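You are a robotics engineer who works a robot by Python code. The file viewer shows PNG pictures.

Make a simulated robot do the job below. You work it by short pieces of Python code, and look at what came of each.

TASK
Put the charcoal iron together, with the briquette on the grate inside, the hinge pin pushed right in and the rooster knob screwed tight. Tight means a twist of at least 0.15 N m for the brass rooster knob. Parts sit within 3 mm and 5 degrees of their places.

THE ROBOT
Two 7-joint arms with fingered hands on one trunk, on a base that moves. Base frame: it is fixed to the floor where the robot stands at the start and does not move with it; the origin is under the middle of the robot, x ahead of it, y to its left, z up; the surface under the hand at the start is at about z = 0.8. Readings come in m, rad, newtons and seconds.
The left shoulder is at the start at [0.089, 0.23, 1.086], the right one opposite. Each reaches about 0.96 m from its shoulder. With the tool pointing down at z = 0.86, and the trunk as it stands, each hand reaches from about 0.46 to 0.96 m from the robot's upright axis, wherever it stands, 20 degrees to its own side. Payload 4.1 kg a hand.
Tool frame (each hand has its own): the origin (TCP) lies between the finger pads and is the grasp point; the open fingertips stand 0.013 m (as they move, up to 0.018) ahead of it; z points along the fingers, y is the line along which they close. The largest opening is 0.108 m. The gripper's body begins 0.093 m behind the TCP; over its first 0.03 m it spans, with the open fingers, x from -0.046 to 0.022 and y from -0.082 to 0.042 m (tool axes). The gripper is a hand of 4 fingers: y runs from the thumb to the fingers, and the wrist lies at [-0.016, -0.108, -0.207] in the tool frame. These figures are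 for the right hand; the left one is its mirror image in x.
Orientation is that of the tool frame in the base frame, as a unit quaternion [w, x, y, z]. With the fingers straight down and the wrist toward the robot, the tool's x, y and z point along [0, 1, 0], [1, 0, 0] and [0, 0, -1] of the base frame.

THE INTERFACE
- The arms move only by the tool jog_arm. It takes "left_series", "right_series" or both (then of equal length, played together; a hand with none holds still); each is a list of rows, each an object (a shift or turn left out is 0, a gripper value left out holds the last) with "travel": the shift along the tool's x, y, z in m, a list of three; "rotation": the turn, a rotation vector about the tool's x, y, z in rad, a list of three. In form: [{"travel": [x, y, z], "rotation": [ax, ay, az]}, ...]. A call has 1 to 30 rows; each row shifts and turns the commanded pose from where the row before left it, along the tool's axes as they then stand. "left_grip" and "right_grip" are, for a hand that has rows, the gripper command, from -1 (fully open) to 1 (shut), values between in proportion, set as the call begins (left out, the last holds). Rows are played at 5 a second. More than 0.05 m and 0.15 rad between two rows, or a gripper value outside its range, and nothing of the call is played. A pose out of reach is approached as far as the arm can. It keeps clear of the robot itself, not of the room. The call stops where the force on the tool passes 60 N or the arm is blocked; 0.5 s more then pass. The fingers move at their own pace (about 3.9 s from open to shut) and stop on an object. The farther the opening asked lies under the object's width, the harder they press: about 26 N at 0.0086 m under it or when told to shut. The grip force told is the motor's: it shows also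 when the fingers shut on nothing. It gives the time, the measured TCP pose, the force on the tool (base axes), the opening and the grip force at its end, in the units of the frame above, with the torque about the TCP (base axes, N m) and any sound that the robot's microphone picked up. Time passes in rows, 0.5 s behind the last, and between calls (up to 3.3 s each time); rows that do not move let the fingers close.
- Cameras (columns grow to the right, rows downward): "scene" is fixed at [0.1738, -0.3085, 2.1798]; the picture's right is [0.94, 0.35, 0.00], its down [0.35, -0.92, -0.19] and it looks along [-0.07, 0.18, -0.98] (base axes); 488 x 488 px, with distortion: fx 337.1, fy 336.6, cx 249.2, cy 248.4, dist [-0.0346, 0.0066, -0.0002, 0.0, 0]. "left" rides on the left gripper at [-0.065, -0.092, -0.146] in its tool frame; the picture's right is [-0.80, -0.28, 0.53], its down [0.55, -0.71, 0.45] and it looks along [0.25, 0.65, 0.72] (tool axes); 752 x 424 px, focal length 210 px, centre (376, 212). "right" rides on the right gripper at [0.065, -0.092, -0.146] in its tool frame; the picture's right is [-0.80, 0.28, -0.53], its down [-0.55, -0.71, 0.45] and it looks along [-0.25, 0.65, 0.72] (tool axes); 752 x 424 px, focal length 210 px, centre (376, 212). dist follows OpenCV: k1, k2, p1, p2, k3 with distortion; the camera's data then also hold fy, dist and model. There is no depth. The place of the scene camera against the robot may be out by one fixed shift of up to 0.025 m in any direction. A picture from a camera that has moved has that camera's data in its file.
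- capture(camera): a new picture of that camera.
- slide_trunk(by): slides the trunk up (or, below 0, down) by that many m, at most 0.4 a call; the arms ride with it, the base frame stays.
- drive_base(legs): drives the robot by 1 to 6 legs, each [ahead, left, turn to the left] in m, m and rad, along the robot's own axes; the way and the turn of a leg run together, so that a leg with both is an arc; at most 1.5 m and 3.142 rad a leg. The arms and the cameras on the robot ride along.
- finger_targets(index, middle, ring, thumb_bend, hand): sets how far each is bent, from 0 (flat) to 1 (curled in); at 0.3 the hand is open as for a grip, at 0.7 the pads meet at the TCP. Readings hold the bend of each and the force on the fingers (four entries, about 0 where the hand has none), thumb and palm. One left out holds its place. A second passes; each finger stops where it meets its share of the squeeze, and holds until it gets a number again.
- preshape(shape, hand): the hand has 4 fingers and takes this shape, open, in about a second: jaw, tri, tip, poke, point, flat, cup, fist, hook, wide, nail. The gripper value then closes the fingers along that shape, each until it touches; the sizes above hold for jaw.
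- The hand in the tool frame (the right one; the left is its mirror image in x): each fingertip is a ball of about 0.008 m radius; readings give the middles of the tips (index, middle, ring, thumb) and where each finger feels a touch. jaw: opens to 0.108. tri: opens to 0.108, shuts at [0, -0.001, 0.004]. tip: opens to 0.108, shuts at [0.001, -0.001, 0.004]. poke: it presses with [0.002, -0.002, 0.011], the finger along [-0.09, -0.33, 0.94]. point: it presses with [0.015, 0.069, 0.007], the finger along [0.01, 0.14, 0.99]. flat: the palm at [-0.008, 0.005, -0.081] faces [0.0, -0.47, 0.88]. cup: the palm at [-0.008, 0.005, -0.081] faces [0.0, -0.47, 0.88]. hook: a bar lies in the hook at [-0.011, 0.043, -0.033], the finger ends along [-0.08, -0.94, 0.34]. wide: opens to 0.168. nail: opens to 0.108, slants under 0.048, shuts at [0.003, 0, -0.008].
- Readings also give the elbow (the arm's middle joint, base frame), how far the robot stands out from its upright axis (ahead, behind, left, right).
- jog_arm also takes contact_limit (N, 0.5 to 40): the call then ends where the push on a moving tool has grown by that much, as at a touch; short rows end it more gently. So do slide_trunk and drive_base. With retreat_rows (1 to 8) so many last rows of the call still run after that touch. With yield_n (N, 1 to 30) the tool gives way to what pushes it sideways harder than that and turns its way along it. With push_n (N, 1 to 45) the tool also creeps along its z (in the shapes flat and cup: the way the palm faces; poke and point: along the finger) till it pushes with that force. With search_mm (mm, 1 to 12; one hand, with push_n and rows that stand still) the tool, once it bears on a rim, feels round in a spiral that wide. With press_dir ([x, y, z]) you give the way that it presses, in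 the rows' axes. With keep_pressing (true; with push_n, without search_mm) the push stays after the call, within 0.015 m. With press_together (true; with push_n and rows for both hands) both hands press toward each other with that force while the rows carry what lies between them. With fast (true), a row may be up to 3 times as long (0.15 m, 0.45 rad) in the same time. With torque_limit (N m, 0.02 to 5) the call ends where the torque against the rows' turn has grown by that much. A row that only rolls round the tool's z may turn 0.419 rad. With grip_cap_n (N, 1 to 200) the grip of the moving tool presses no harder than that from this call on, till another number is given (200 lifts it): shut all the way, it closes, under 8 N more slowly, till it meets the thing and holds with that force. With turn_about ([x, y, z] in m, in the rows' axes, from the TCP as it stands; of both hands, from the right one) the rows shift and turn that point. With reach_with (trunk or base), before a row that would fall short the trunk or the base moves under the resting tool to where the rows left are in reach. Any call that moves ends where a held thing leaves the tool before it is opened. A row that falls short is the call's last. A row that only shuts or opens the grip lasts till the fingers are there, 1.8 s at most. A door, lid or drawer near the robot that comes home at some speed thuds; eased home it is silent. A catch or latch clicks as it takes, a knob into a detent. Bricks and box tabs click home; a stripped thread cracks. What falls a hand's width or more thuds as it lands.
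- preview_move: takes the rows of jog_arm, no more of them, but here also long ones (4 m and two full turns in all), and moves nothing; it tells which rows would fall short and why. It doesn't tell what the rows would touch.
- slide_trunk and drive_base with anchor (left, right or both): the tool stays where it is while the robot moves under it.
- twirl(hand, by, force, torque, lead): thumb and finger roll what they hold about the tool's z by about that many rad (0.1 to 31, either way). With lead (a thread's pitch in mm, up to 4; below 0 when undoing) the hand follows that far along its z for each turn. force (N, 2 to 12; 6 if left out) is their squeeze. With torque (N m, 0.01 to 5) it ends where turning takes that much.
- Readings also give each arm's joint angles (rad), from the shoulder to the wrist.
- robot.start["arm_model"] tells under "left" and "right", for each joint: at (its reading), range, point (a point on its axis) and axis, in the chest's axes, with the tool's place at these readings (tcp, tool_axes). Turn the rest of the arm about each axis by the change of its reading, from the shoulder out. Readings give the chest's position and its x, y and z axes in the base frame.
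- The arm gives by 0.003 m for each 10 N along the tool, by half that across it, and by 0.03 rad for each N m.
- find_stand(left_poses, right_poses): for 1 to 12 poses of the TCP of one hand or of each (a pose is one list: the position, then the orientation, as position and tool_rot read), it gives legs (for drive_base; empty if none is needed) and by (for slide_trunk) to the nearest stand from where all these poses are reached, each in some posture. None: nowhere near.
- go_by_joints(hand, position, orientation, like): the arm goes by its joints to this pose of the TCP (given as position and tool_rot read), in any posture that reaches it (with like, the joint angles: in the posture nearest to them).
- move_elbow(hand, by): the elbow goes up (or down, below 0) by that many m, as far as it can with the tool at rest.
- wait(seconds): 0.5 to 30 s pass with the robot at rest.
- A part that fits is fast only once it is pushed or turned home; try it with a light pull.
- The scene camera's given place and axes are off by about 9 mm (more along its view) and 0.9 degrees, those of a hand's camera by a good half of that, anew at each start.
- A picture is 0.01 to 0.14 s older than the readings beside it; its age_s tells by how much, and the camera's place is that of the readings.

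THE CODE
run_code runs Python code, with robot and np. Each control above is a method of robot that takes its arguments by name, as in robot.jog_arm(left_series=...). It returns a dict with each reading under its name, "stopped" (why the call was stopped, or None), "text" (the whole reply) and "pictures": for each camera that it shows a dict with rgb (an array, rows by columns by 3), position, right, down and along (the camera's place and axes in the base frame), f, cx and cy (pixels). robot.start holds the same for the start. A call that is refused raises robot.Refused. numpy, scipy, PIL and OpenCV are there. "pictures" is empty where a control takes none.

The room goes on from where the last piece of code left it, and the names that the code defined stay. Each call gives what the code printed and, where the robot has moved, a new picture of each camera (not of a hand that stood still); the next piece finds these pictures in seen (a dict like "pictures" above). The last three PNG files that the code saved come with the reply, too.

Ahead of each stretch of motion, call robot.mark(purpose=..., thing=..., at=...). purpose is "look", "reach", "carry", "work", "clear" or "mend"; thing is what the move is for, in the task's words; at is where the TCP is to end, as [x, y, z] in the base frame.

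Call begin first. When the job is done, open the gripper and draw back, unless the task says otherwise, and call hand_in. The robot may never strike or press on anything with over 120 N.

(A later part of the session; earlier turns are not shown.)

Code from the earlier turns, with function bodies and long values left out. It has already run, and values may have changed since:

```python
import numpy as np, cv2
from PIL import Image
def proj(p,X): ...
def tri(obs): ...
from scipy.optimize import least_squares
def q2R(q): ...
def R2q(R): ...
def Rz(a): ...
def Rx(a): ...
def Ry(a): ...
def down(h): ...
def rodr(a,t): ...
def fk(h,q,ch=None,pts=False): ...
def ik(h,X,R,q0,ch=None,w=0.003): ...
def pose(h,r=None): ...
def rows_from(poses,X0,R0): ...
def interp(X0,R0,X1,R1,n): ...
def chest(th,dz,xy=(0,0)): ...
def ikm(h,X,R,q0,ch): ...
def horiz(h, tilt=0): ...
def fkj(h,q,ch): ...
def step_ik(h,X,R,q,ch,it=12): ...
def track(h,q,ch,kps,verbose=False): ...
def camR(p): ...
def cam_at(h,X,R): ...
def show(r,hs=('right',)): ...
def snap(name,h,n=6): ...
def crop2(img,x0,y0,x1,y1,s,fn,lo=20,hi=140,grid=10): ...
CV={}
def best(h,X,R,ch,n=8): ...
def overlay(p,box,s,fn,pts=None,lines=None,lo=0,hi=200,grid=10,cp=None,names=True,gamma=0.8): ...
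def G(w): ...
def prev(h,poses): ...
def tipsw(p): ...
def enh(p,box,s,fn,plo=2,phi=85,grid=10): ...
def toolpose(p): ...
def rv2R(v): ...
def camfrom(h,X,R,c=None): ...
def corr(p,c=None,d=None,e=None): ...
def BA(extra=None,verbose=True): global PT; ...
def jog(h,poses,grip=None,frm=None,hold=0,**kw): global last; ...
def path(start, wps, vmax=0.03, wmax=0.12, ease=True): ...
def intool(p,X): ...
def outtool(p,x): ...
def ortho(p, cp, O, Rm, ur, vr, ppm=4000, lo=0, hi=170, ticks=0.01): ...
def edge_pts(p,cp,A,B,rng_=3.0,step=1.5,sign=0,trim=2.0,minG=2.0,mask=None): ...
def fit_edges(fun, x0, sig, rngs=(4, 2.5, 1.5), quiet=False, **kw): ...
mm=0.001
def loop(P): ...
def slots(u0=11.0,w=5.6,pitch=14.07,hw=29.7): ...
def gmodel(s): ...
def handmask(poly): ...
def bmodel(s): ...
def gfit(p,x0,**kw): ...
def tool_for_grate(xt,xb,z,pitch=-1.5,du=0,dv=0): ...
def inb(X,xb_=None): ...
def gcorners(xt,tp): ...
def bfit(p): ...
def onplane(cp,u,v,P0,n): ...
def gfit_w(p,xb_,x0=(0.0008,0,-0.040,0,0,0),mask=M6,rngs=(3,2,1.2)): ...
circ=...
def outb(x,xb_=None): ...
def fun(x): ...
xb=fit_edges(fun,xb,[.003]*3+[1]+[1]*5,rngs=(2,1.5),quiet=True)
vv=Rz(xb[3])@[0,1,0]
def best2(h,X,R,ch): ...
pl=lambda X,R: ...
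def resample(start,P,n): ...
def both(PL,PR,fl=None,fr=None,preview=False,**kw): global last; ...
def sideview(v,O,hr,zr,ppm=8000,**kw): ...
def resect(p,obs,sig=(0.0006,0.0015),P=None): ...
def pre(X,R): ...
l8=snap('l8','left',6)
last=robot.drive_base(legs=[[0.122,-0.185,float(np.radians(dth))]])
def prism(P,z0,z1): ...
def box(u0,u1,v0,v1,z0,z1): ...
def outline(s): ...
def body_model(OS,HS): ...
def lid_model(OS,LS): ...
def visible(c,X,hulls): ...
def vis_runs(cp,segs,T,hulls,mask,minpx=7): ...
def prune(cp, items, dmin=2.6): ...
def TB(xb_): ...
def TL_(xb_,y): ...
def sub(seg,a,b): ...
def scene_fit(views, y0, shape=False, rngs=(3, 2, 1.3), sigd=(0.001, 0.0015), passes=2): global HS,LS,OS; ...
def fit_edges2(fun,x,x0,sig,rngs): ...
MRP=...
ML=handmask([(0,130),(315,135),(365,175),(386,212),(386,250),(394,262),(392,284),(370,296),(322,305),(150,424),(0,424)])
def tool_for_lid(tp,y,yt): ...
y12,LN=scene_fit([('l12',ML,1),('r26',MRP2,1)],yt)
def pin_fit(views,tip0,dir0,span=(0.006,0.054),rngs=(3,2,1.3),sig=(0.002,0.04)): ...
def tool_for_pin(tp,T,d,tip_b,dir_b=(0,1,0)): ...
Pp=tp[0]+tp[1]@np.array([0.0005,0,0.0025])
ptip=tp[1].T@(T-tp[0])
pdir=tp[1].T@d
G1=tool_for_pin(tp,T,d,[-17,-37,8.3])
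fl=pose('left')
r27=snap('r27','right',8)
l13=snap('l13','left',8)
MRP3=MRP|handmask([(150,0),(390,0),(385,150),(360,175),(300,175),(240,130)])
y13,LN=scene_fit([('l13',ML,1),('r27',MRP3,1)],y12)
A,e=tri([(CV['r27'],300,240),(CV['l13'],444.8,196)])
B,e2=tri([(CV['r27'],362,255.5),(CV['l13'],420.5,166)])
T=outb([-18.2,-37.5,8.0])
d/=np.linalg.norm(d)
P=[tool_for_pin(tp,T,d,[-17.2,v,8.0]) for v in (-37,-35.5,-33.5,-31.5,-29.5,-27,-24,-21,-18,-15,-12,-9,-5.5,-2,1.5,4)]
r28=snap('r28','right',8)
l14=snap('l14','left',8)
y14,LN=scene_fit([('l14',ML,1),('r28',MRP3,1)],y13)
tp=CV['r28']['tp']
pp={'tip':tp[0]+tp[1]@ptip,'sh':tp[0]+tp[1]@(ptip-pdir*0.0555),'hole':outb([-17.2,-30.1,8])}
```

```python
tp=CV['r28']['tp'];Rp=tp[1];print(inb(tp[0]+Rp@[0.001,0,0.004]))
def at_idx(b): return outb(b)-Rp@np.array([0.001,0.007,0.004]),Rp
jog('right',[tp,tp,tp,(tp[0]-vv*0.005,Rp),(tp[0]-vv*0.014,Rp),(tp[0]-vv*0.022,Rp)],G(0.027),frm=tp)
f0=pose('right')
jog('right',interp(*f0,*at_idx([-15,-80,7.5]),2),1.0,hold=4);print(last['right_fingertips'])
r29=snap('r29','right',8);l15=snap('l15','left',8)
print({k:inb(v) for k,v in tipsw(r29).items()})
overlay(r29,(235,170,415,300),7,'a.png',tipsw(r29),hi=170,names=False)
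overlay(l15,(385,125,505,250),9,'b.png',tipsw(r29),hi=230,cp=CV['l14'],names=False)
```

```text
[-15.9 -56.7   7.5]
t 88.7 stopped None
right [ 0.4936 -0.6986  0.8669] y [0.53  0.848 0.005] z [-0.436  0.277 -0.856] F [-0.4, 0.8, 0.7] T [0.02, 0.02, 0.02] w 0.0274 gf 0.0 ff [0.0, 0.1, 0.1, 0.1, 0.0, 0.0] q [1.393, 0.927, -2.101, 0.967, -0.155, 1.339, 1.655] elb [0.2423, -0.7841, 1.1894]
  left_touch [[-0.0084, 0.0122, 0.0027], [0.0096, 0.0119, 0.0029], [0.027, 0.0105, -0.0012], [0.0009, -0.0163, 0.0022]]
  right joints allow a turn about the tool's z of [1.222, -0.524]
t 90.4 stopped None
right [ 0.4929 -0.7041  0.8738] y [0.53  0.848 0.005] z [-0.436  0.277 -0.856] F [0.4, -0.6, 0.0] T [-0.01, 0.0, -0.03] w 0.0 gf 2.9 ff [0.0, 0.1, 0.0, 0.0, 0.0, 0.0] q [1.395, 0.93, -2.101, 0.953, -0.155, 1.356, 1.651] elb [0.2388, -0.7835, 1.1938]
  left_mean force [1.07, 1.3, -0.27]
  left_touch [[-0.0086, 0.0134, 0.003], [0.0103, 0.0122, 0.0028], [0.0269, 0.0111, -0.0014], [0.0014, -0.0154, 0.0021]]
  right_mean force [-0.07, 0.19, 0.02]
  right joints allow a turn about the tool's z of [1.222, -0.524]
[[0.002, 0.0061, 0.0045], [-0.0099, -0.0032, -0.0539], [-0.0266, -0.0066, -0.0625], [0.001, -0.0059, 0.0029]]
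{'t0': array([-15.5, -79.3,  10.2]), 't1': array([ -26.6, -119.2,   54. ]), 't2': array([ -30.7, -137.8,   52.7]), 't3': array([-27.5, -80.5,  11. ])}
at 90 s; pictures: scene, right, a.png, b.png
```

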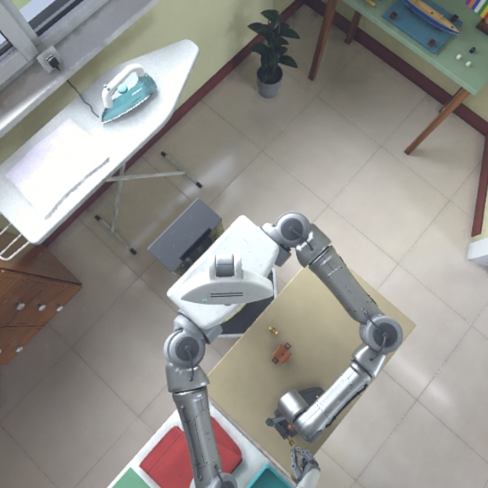

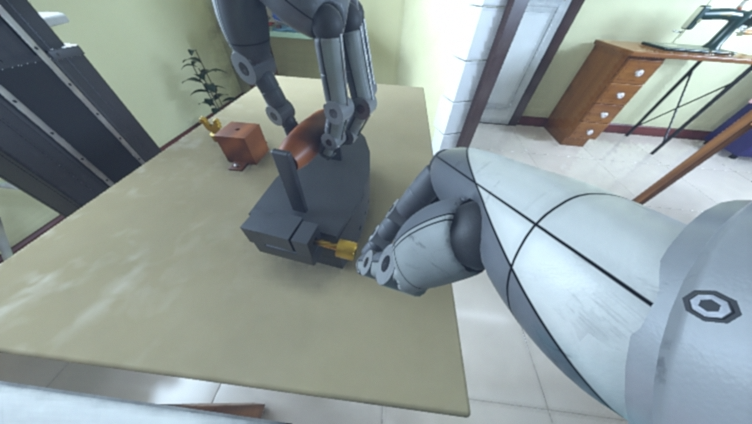

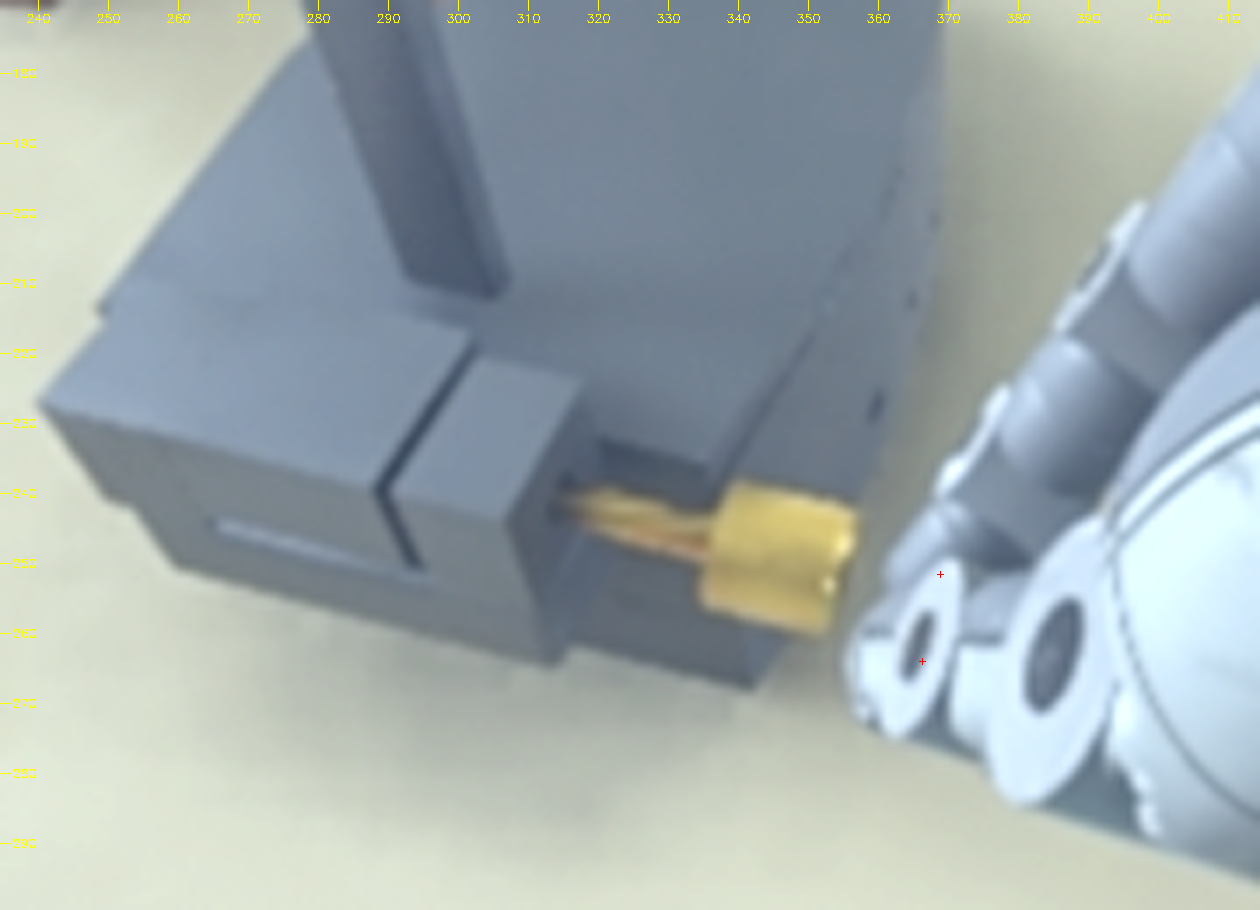

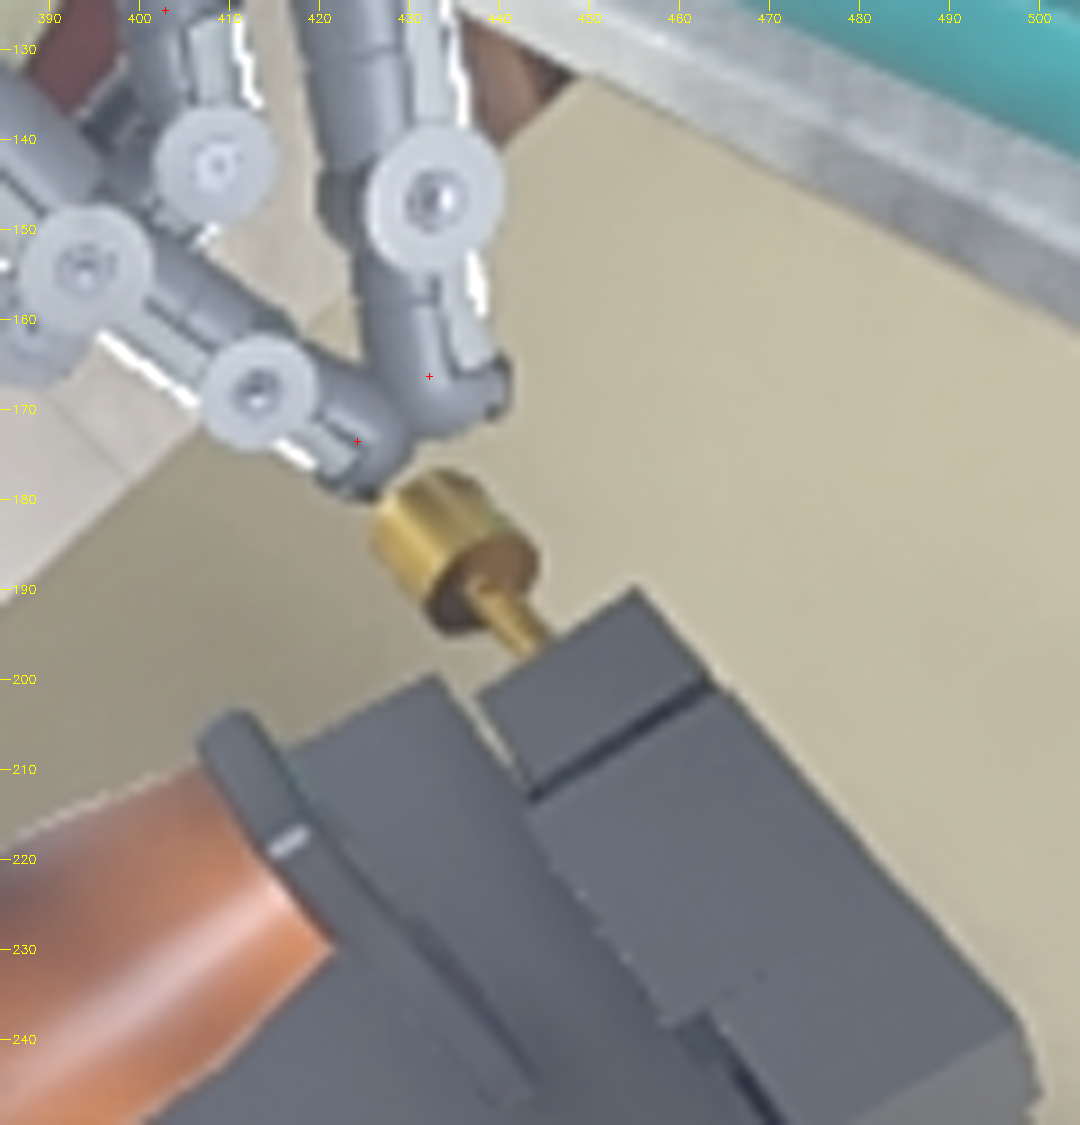

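```python
y15,LN=scene_fit([('l15',ML,1),('r29',MRP3|handmask([(310,232),(362,236),(362,265),(310,255)]),1)],y14,passes=1)
B,e=tri([(CV['r29'],336.5,246.6),(CV['l15'],438,189.3)]);print(inb(B),e)
tp=CV['r29']['tp'];Rp=tp[1];ti=np.array(r29['tips'][0]);print(inb(tp[0]+Rp@ti))
def at_idx(b): return outb(b)-Rp@ti,Rp
P=[at_idx([-13.3,v,z]) for v,z in ((-78,7),(-75,6.5),(-72,6.5),(-69,6.7),(-66,7),(-63,7.3),(-60.5,7.6),(-58,7.8),(-56,8),(-54,8),(-52,8),(-50.5,8),(-49,8),(-47.5,8),(-46,8),(-44.5,8))]
jog('right',P,frm=tp,contact_limit=10);print(last['text'])
r30=snap('r30','right',8);l16=snap('l16','left',8)
print({k:inb(v) for k,v in tipsw(r30).items()})
overlay(r30,(255,180,415,300),8,'a.png',tipsw(r30),hi=170,names=False)
overlay(l16,(395,145,505,260),9,'b.png',tipsw(r30),hi=230,cp=CV['l15'],names=False)
```

```text
l15 [ 1.5 -0.6 -0.6 -0.2 -0.8 -0.4]
r29 [-0.3 -0.6 -0.1 -0.5  0.3 -0.1]
lid [-0.2  0.   0.3] [-0.02 -0.28 -0.72] hinge [-17.2   1.    7.9] hole [159.8  -1.2   0.8]
[-16.8 -50.7   7. ] [0.0004987939812976607, 0.0004987939812977181]
[-15.6 -79.8   9.3]
t 94.1 stopped None
right [ 0.4652 -0.6862  0.8726] y [0.527 0.85  0.006] z [-0.435  0.276 -0.857] F [2.8, -3.3, 0.3] T [-0.03, -0.05, 0.0] w 0.0 gf 12.0 ff [0.1, 0.0, 0.0, 0.0, 0.0, 0.0] q [1.412, 1.021, -2.087, 1.159, -0.206, 1.239, 1.676] elb [0.216, -0.801, 1.2109]
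  left_touch [[-0.009, 0.0107, 0.0032], [0.0086, 0.0107, 0.0036], [0.0275, 0.011, -0.0013], [0.0014, -0.0171, 0.002]]
  right joints allow a turn about the tool's z of [1.047, -0.873]
time_s: 94.1
left_position: [0.4613, -0.5915, 0.9196]
left_tool_rot: [-0.004, 0.876, 0.483, -0.005]
left_ft_force: [-4.3, 1.9, -0.6]
left_ft_torque: [0.07, 0.03, -0.08]
left_grip_width: 0.0197
left_gripper_force: 25.8
left_shape: jaw
left_bend: [0.64, 0.64, 0.64, 0.59]
left_finger forces: [10.9, 7.8, 3.6, 0.1, 26.1, 0.0]
left_fingertips: [[-0.0086, 0.0159, 0.0047], [0.0088, 0.0162, 0.0026], [0.0275, 0.0158, -0.0002], [0.001, -0.0219, 0.0031]]
left_touch: [[-0.009, 0.0107, 0.0032], [0.0086, 0.0107, 0.0036], [0.0275, 0.011, -0.0013], [0.0014, -0.0171, 0.002]]
left_joint angles: [1.606, 0.232, -1.388, 1.539, -2.197, 1.384, -1.611]
left_elbow: [0.5281, -0.2313, 1.2069]
right_position: [0.4652, -0.6862, 0.8726]
right_tool_rot: [-0.256, 0.263, 0.927, 0.076]
right_ft_force: [2.8, -3.3, 0.3]
right_ft_torque: [-0.03, -0.05, 0.0]
right_grip_width: 0.0
right_gripper_force: 12.0
right_shape: tip
right_bend: [0.69, 1.0, 1.0, 0.7]
right_finger forces: [0.1, 0.0, 0.0, 0.0, 0.0, 0.0]
right_fingertips: [[0.0033, 0.0054, 0.0047], [-0.0085, -0.0013, -0.0627], [-0.0273, -0.0036, -0.0705], [0.002, -0.0036, 0.003]]
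right_joint angles: [1.412, 1.021, -2.087, 1.159, -0.206, 1.239, 1.676]
right_elbow: [0.216, -0.801, 1.2109]
right joints allow a turn about the tool's z of: [1.047, -0.873]
trunk travel left (down, up): [-0.692, 0.248]
robot x, y, heading: [0.0251, -0.2139, -0.378]
stands out: [0.736, 0.289, 0.307, 0.559]
chest position: [0.0299, -0.2195, 1.1849]
chest axes: [[0.9293, -0.3692, -0.0048], [0.3692, 0.9294, 0.0021], [0.0037, -0.0037, 1.0]]
{'t0': array([-14.3, -45.1,   9.5]), 't1': array([-23. , -89.6,  61.1]), 't2': array([ -26. , -109.7,   58.1]), 't3': array([-23.4, -46.8,  10.2])}
at 94 s; pictures: scene, right, a.png, b.png
```

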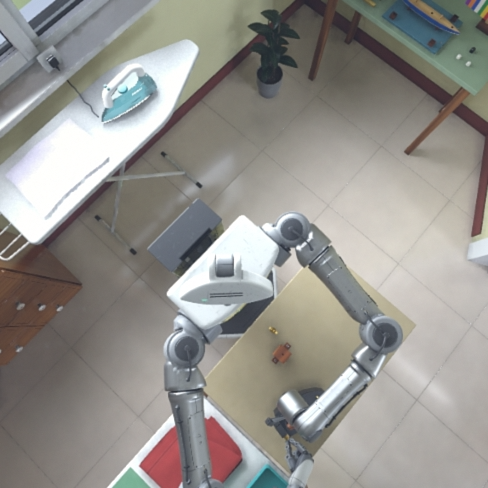

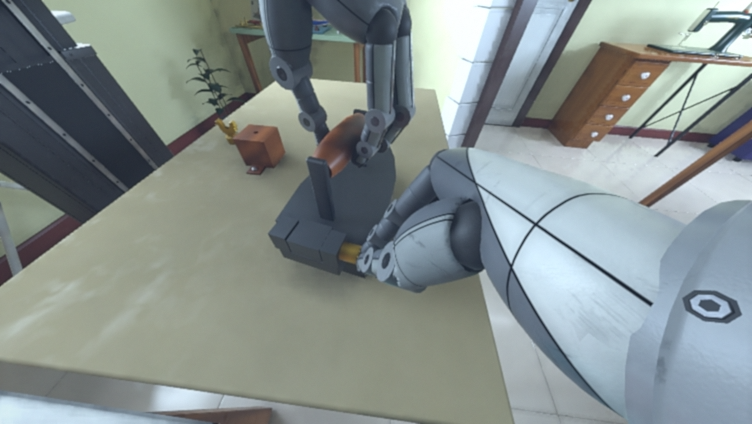

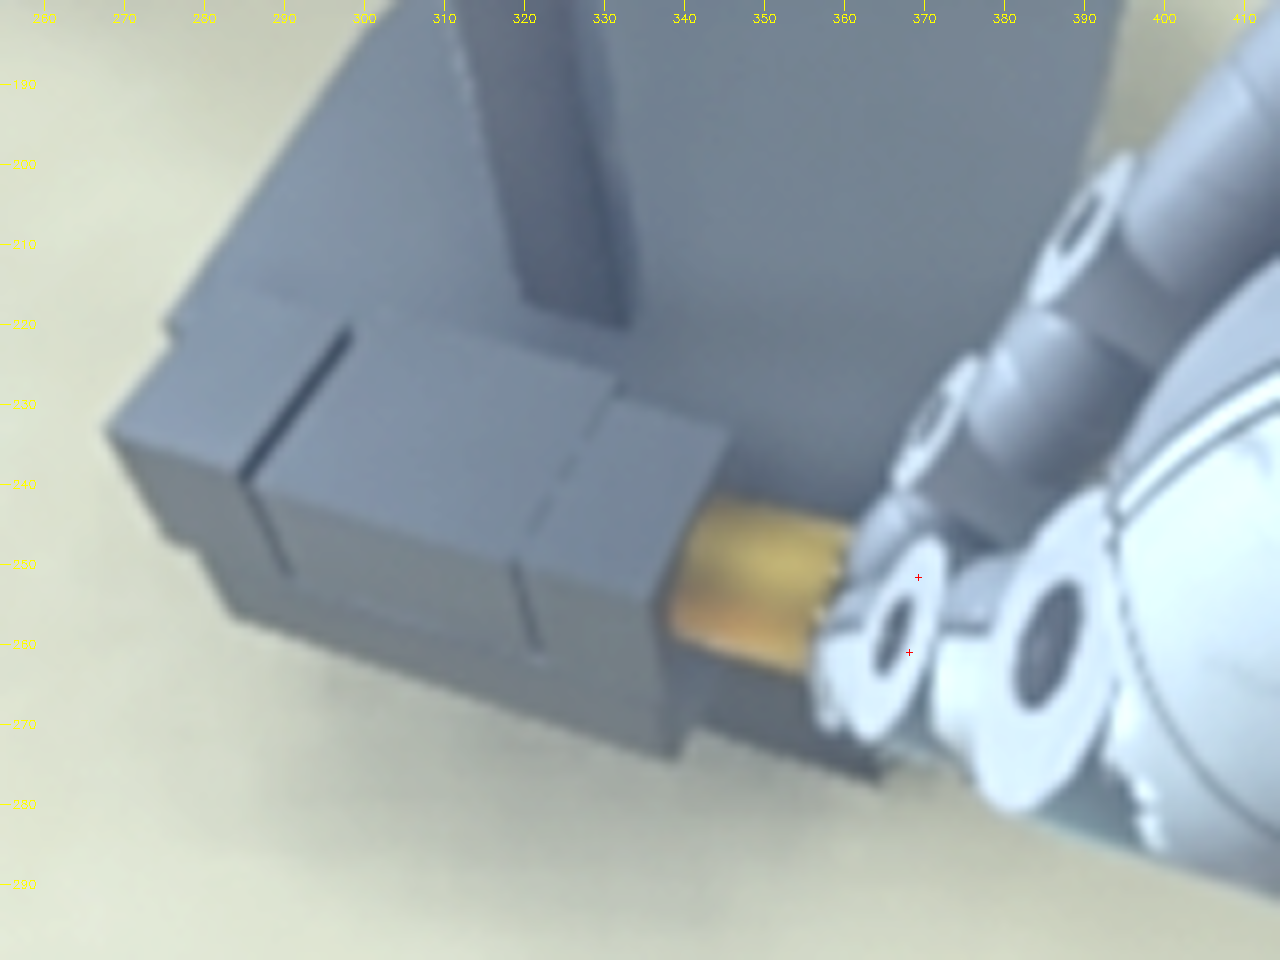

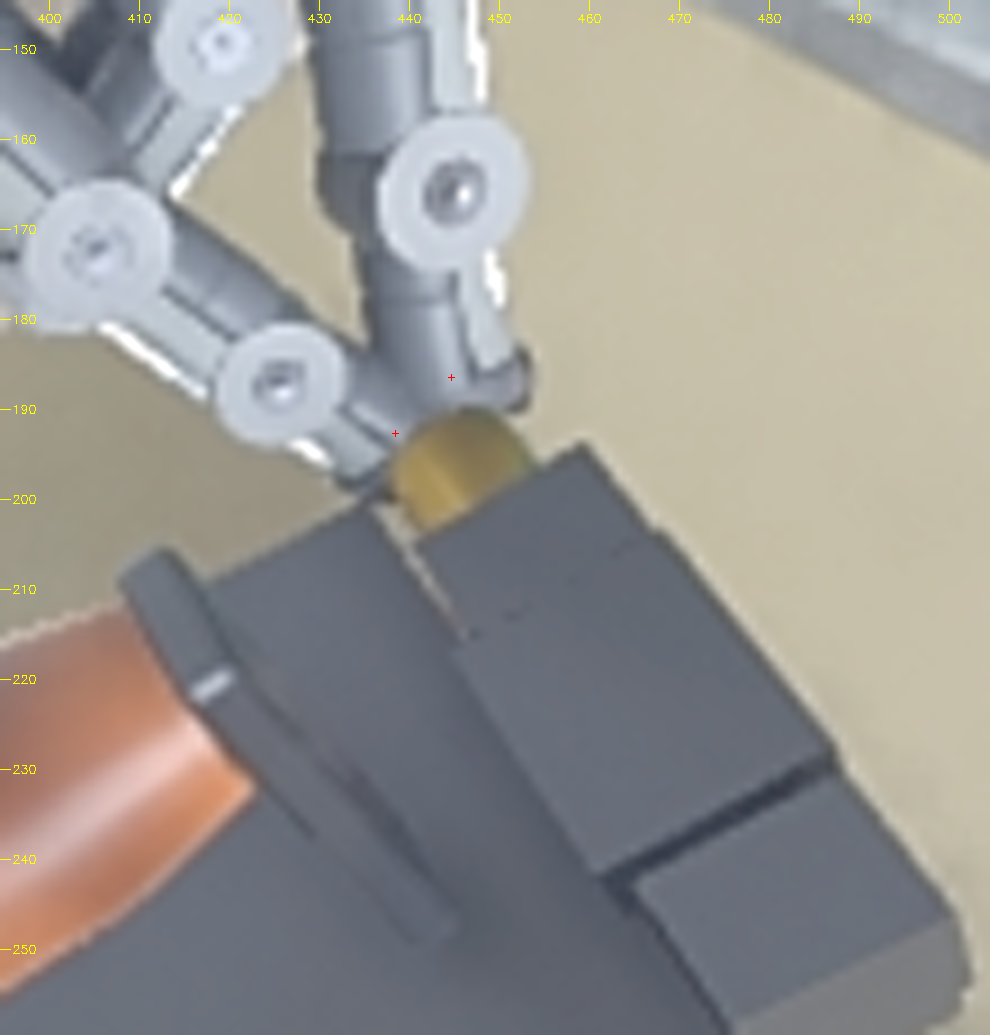

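```python
def body_from_pts(obs,x0):
    # obs: [(cam, body point mm, (u,v))]
    s=least_squares(lambda x:np.concatenate([proj(c,outb(b,np.r_[x[:2],x0[2],x[2]]))[0]-uv for c,b,uv in obs]),np.r_[x0[:2],x0[3]],x_scale=[.001,.001,.5])
    print(s.fun.round(1));return np.r_[s.x[:2],x0[2],s.x[2]]
c30=corr(r30);c16=corr(l16,None,np.array([1.5,-0.6,-0.5,-0.3,-0.9,-0.5])*mm)
xbn=body_from_pts([(c30,[-28.1,31.8,18.7],(267.3,233)),(c30,[-28.1,-30.1,18.7],(335.5,254.5)),(c30,[-6.6,-30.1,18.7],(345.7,233)),(c30,[-5,-45.9,-60],(364.8,277.8)),(c16,[-28.1,-30.1,18.7],(459.2,193.6)),(c16,[-6.6,-30.1,18.7],(440.5,205)),(c16,[-28.1,31.8,18.7],(500.8,246))],xb[:4]);print(xb[:4],xbn)
xb_old=xb.copy();xb=np.r_[xbn,xb[4:]]
MR4=handmask([(336,236),(362,238),(366,222),(385,195),(440,140),(752,140),(752,424),(600,424),(410,300),(372,290),(353,272),(336,264)])|handmask([(200,0),(430,0),(420,130),(385,165),(340,175),(290,150)])
y16,LN=scene_fit([('l16',ML|handmask([(400,130),(460,130),(458,190),(452,198),(438,204),(400,190)]),1),('r30',MR4,1)],np.array([0,0,0,0,0,0.012]),sigd=(0.0015,0.006))
overlay(r30,(255,130,415,300),7,'a.png',{},LN['r30'],hi=170,cp=CV['r30'])
Rv=Rz(xb[3])@np.array([[1,0,0],[0,0,1],[0,-1,0.]])
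CC=[circ(outb([-17.2,v,8]),0.008,Rv) for v in (-30.1,-45.1)]
overlay(r30,(325,225,375,280),18,'b.png',{},CC+LN['r30'],hi=170,cp=CV['r30'])
overlay(l16,(425,175,475,225),18,'c.png',{},CC+LN['l16'],hi=230,cp=CV['l16'])
```

```text
[-0.   0.2  0.   0.1  0.6  0.6 -0.7  0.1  0.1 -0.  -0.8  0.5  0.2  0.3]
[ 0.4315 -0.644   0.8608 60.2671] [ 0.4256 -0.6407  0.8608 57.3509]
l16 [ 1.1 -0.  -0.3 -1.1 -1.1  1.1]
r30 [-0.1  0.7 -0.7 -1.8  0.4  1. ]
lid [-1.1 -0.6 -0.4] [-0.16  0.18  0.31] hinge [-18.1  -1.    7.9] hole [158.9  -0.1  -0.7]
at 94 s; pictures: a.png, b.png, c.png
```

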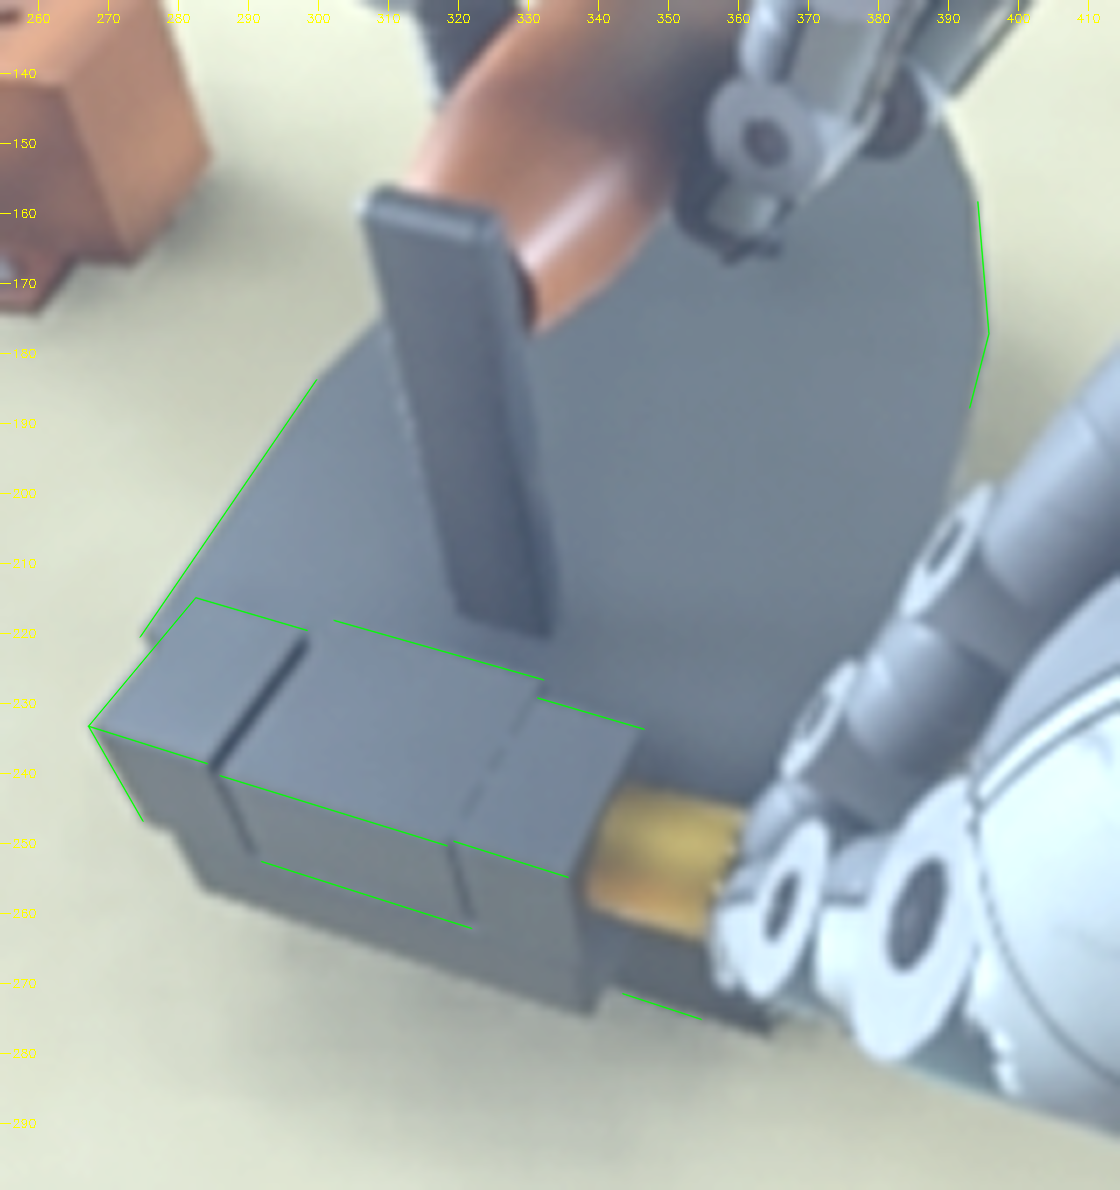

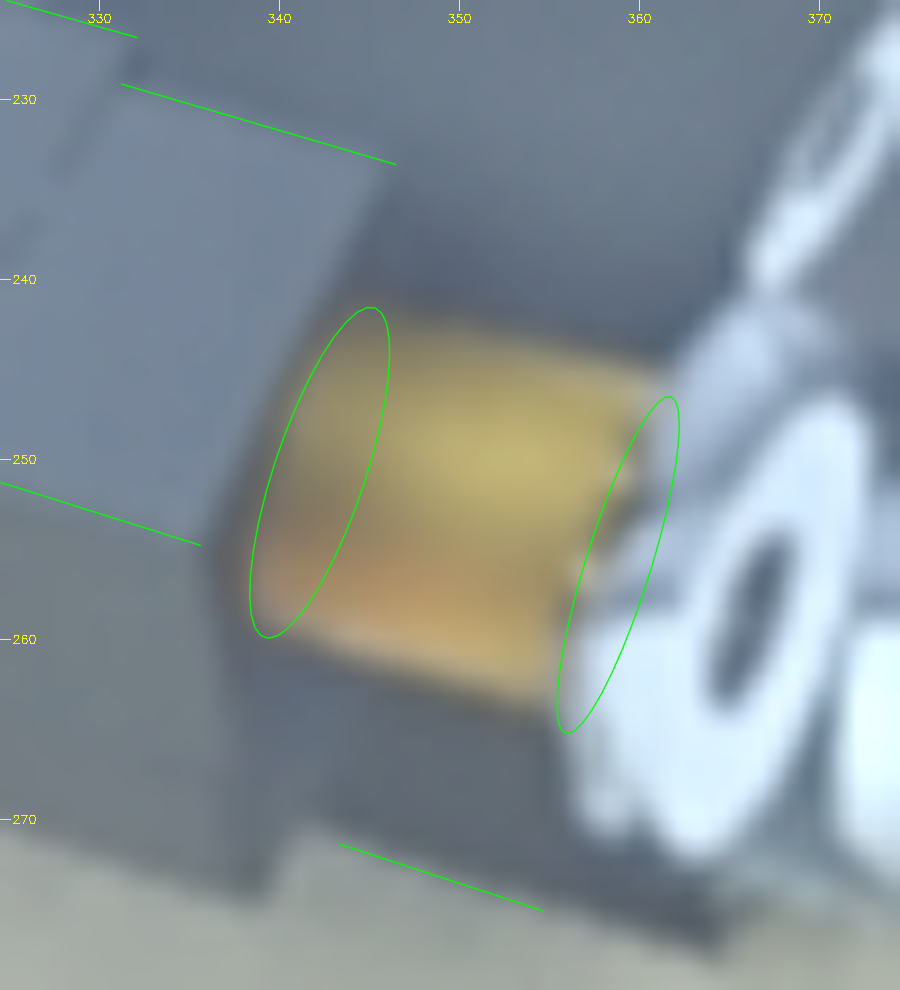

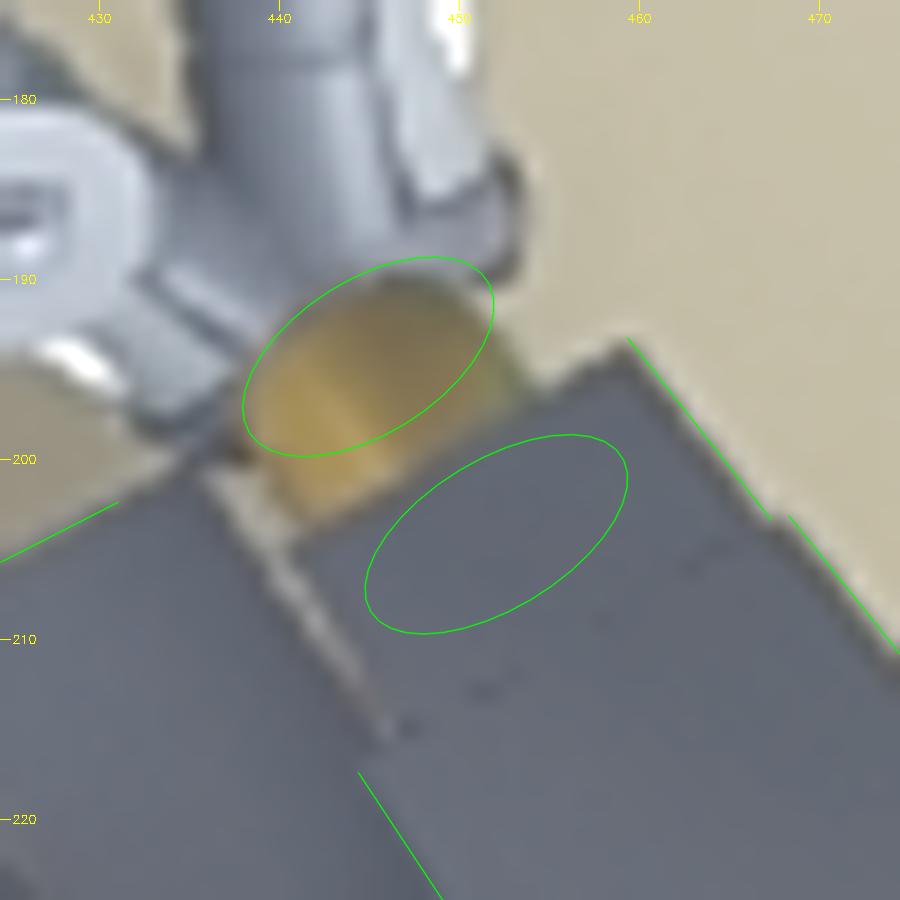

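```python
vv=Rz(xb[3])@[0,1,0];uu=Rz(xb[3])@[1,0,0]
fl=pose('left')
jog('left',[(fl[0]-[0,0,d]-vv*d*0.15,fl[1]) for d in (0.003,0.006,0.009,0.012)],contact_limit=24)
fr=pose('right')
jog('right',[(fr[0]+vv*d,fr[1]) for d in (0.001,0.002,0.003,0.004,0.005,0.006)],contact_limit=14,hold=2);print(last['text'])
r31=snap('r31','right',8);l17=snap('l17','left',8)
overlay(r31,(255,180,415,300),8,'a.png',{},hi=170,names=False)
overlay(l17,(395,145,515,265),9,'b.png',{},hi=230,names=False)
```

```text
t 95.4 stopped None
left [ 0.4634 -0.5901  0.9071] y [ 0.846 -0.534 -0.012] z [-0.013  0.002 -1.   ] F [-6.4, 4.7, -2.8] T [-0.07, -0.04, -0.04] w 0.0147 gf 26.1 ff [8.9, 3.5, 1.6, 0.0, 20.0, 0.1] q [1.588, 0.225, -1.405, 1.531, -2.217, 1.368, -1.606] elb [0.5251, -0.2275, 1.1985]
  left_touch [[-0.009, 0.0122, -0.008], [0.0103, 0.0073, -0.0055], [0.0257, 0.0092, -0.0071], [-0.0011, -0.0127, -0.0107]]
  left joints allow a turn about the tool's z of [0.873, -1.396]
t 97.5 stopped None
right [ 0.4594 -0.6836  0.8707] y [0.527 0.85  0.003] z [-0.432  0.271 -0.86 ] F [4.2, -6.2, 0.3] T [-0.07, -0.04, -0.06] w 0.0 gf 12.4 ff [0.0, 0.0, 0.1, 0.0, 0.1, 0.0] q [1.414, 1.037, -2.086, 1.19, -0.216, 1.218, 1.679] elb [0.2082, -0.8037, 1.2131]
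  left_mean force [-7.38, 8.26, -4.6]
  left_touch [[-0.0083, 0.0122, -0.0104], [0.0093, 0.0076, -0.0056], [0.0254, 0.0099, -0.0081], [-0.0005, -0.0128, -0.0119]]
  right_mean force [5.23, -7.68, 0.01]
  right joints allow a turn about the tool's z of [1.047, -0.873]
time_s: 97.5
left_position: [0.4618, -0.5888, 0.9064]
left_tool_rot: [-0.003, 0.877, 0.481, -0.005]
left_ft_force: [-6.9, 8.8, -4.1]
left_mean force: [-7.38, 8.26, -4.6]
left_ft_torque: [-0.09, -0.05, -0.19]
left_grip_width: 0.0142
left_gripper_force: 26.0
left_shape: jaw
left_bend: [0.71, 0.71, 0.69, 0.62]
left_finger forces: [7.2, 2.4, 2.3, 0.1, 20.3, 0.0]
left_fingertips: [[-0.0081, 0.008, 0.0013], [0.0097, 0.0067, 0.0004], [0.0276, 0.0112, -0.0005], [0.0, -0.0115, 0.0005]]
left_touch: [[-0.0083, 0.0122, -0.0104], [0.0093, 0.0076, -0.0056], [0.0254, 0.0099, -0.0081], [-0.0005, -0.0128, -0.0119]]
left_joint angles: [1.587, 0.227, -1.407, 1.536, -2.22, 1.368, -1.604]
left_elbow: [0.5251, -0.2275, 1.1985]
right_position: [0.4594, -0.6836, 0.8707]
right_tool_rot: [-0.254, 0.264, 0.928, 0.074]
right_ft_force: [4.2, -6.2, 0.3]
right_mean force: [5.23, -7.68, 0.01]
right_ft_torque: [-0.07, -0.04, -0.06]
right_grip_width: 0.0
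right_gripper_force: 12.4
right_shape: tip
right_bend: [0.7, 1.0, 1.0, 0.7]
right_finger forces: [0.0, 0.0, 0.1, 0.0, 0.1, 0.0]
right_fingertips: [[0.0016, 0.0047, 0.0041], [-0.0093, -0.0019, -0.0627], [-0.026, -0.0039, -0.0711], [0.0006, -0.0059, 0.0039]]
right_joint angles: [1.414, 1.037, -2.086, 1.19, -0.216, 1.218, 1.679]
right_elbow: [0.2082, -0.8037, 1.2131]
right joints allow a turn about the tool's z of: [1.047, -0.873]
trunk travel left (down, up): [-0.692, 0.248]
robot x, y, heading: [0.0251, -0.2138, -0.378]
stands out: [0.729, 0.289, 0.307, 0.563]
chest position: [0.0303, -0.2197, 1.1853]
chest axes: [[0.9294, -0.3691, -0.0049], [0.3691, 0.9294, 0.0022], [0.0037, -0.0038, 1.0]]
at 98 s; pictures: scene, right, left, a.png, b.png
```

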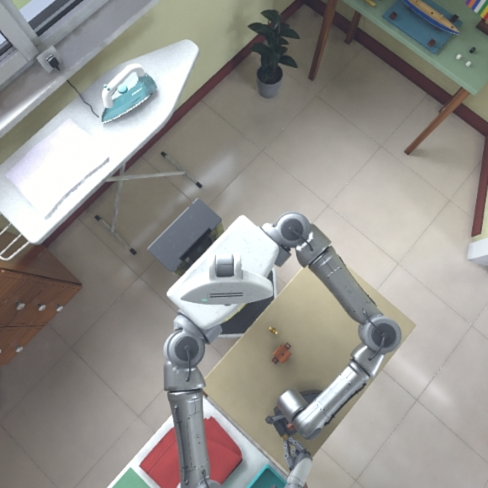

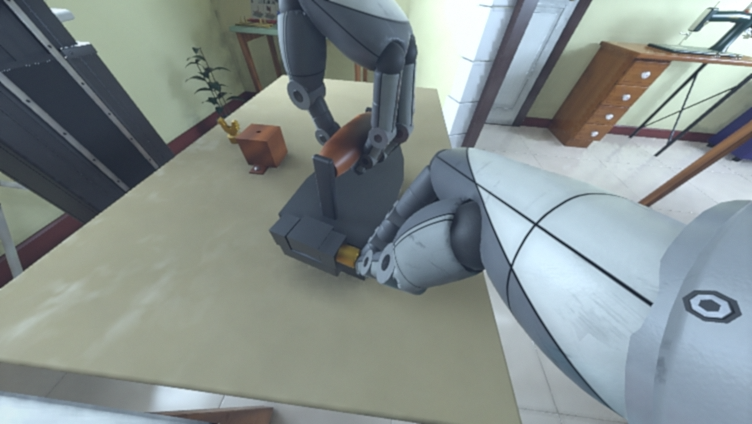

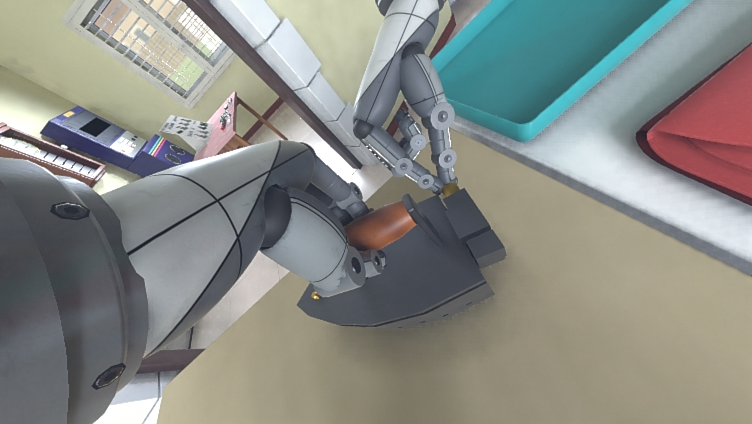

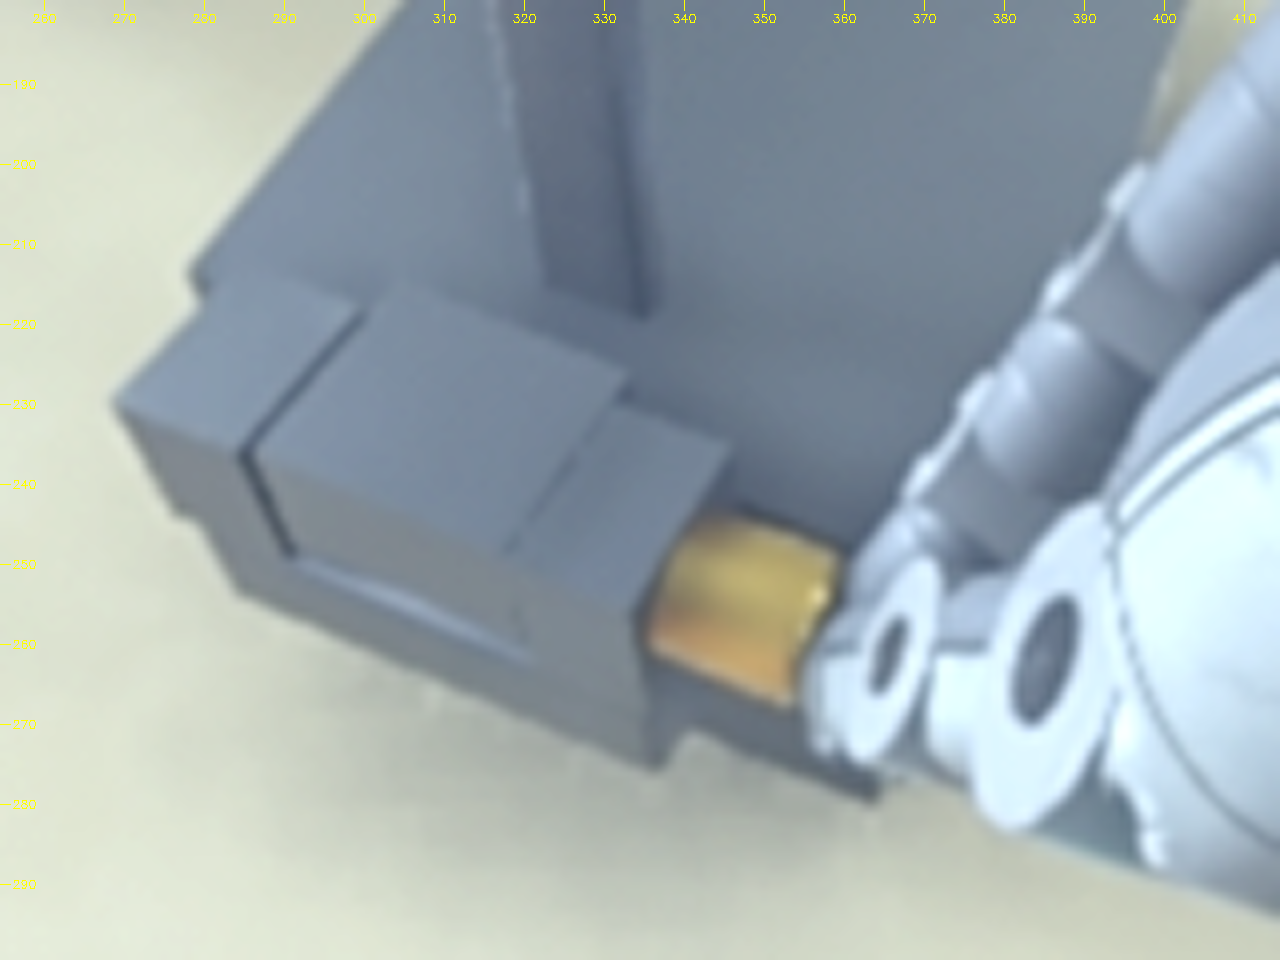

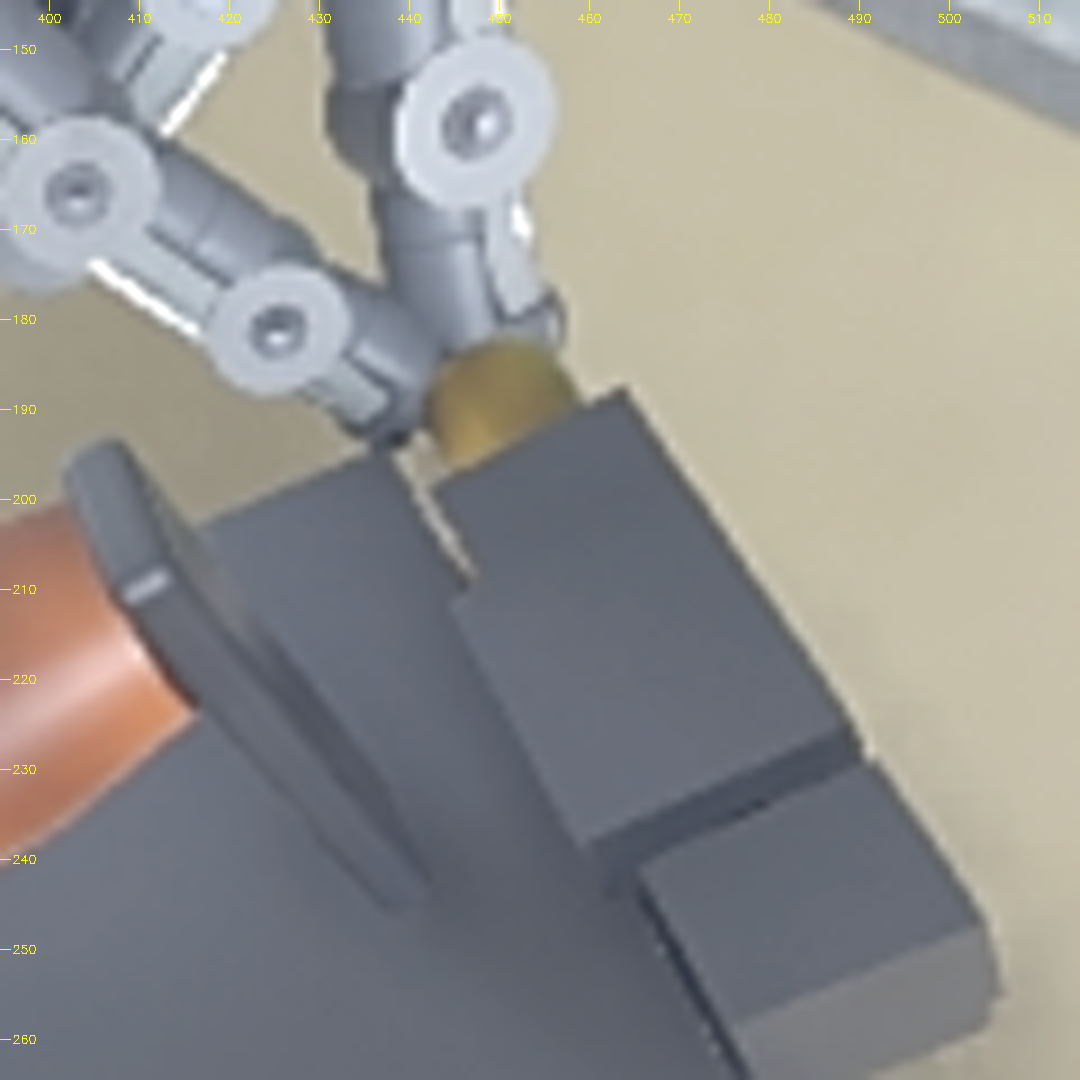

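```python
ims=[sideview(v,[0.277,-0.335,0.8005],(-0.035,0.035),(-0.008,0.062),6000,hi=200) for v in ('r19','r18','r11','r7')]
ims2=[sideview(v,[0.277,-0.335,0.8005],(-0.035,0.035),(-0.008,0.062),6000,hi=200) for v in ('l5','l3','r1')]+[ortho(l8,corr(l8),[0.277,-0.335,0.8125],np.eye(3),(-0.035,0.035),(-0.035,0.035),6000,hi=200,ticks=0.005)]
sz=(420,420);Image.fromarray(np.vstack([np.hstack([cv2.resize(i,sz) for i in ims]),np.hstack([cv2.resize(i,sz) for i in ims2])])).save('a.png')
Xst=np.array([0.518,-0.508,0.90])
print('LEFT');prev('left',[(np.array([0.44,-0.55,0.98]),down(-35)),(np.array([0.30,-0.36,0.92]),down(-95)),(np.array([0.277,-0.335,0.83]),down(-102)),(np.array([0.35,-0.37,0.95]),down(-60))]+[(Xst,down(a)) for a in (-120,-90,-60,-30,0,30,60,90,120)])
print('LEFT2');prev('left',[(np.array([0.44,-0.55,0.98]),down(-20)),(np.array([0.36,-0.45,0.95]),down(30)),(np.array([0.30,-0.36,0.92]),down(70)),(np.array([0.277,-0.335,0.83]),down(78)),(np.array([0.35,-0.37,0.95]),down(60))]+[(Xst,down(a)) for a in (50,30,0,-30,-60,-90,-110,-130,-150)])
print('RIGHT');prev('right',[(np.array([0.47,-0.70,0.96]),down(58)@Ry(20)),(np.array([0.38,-0.55,0.99]),down(65)),(np.array([0.29,-0.36,0.92]),down(78)),(np.array([0.277,-0.335,0.83]),down(78)),(np.array([0.35,-0.37,0.95]),down(90))]+[(Xst,down(a)) for a in (130,100,70,40,10,-20,-50,-80)])
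```

```text
LEFT
every row is in reach
left fingertips at the last pose, as now bent (base frame): [[0.523, -0.499, 0.897], [0.508, -0.509, 0.898], [0.492, -0.514, 0.9], [0.528, -0.52, 0.898]]
LEFT2
every row is in reach
left fingertips at the last pose, as now bent (base frame): [[0.51, -0.508, 0.897], [0.52, -0.523, 0.898], [0.525, -0.539, 0.901], [0.53, -0.503, 0.898]]
RIGHT
right hand would fall short: row 2, 3, 4, 5, 6, 7, 8, 9, 10, 11, 12, 13 (row 2: the arm would meet the other arm; short by 0.059 m and 0.122 rad; the last pose is in reach with the trunk moved by 0.15 m; with reach_with the robot looks for a place from which the rows are in reach)
right fingertips at the last pose, as now bent (base frame): [[0.519, -0.51, 0.897], [0.507, -0.506, 0.964], [0.489, -0.508, 0.972], [0.516, -0.5, 0.897]]
at 98 s; pictures: scene, a.png
```

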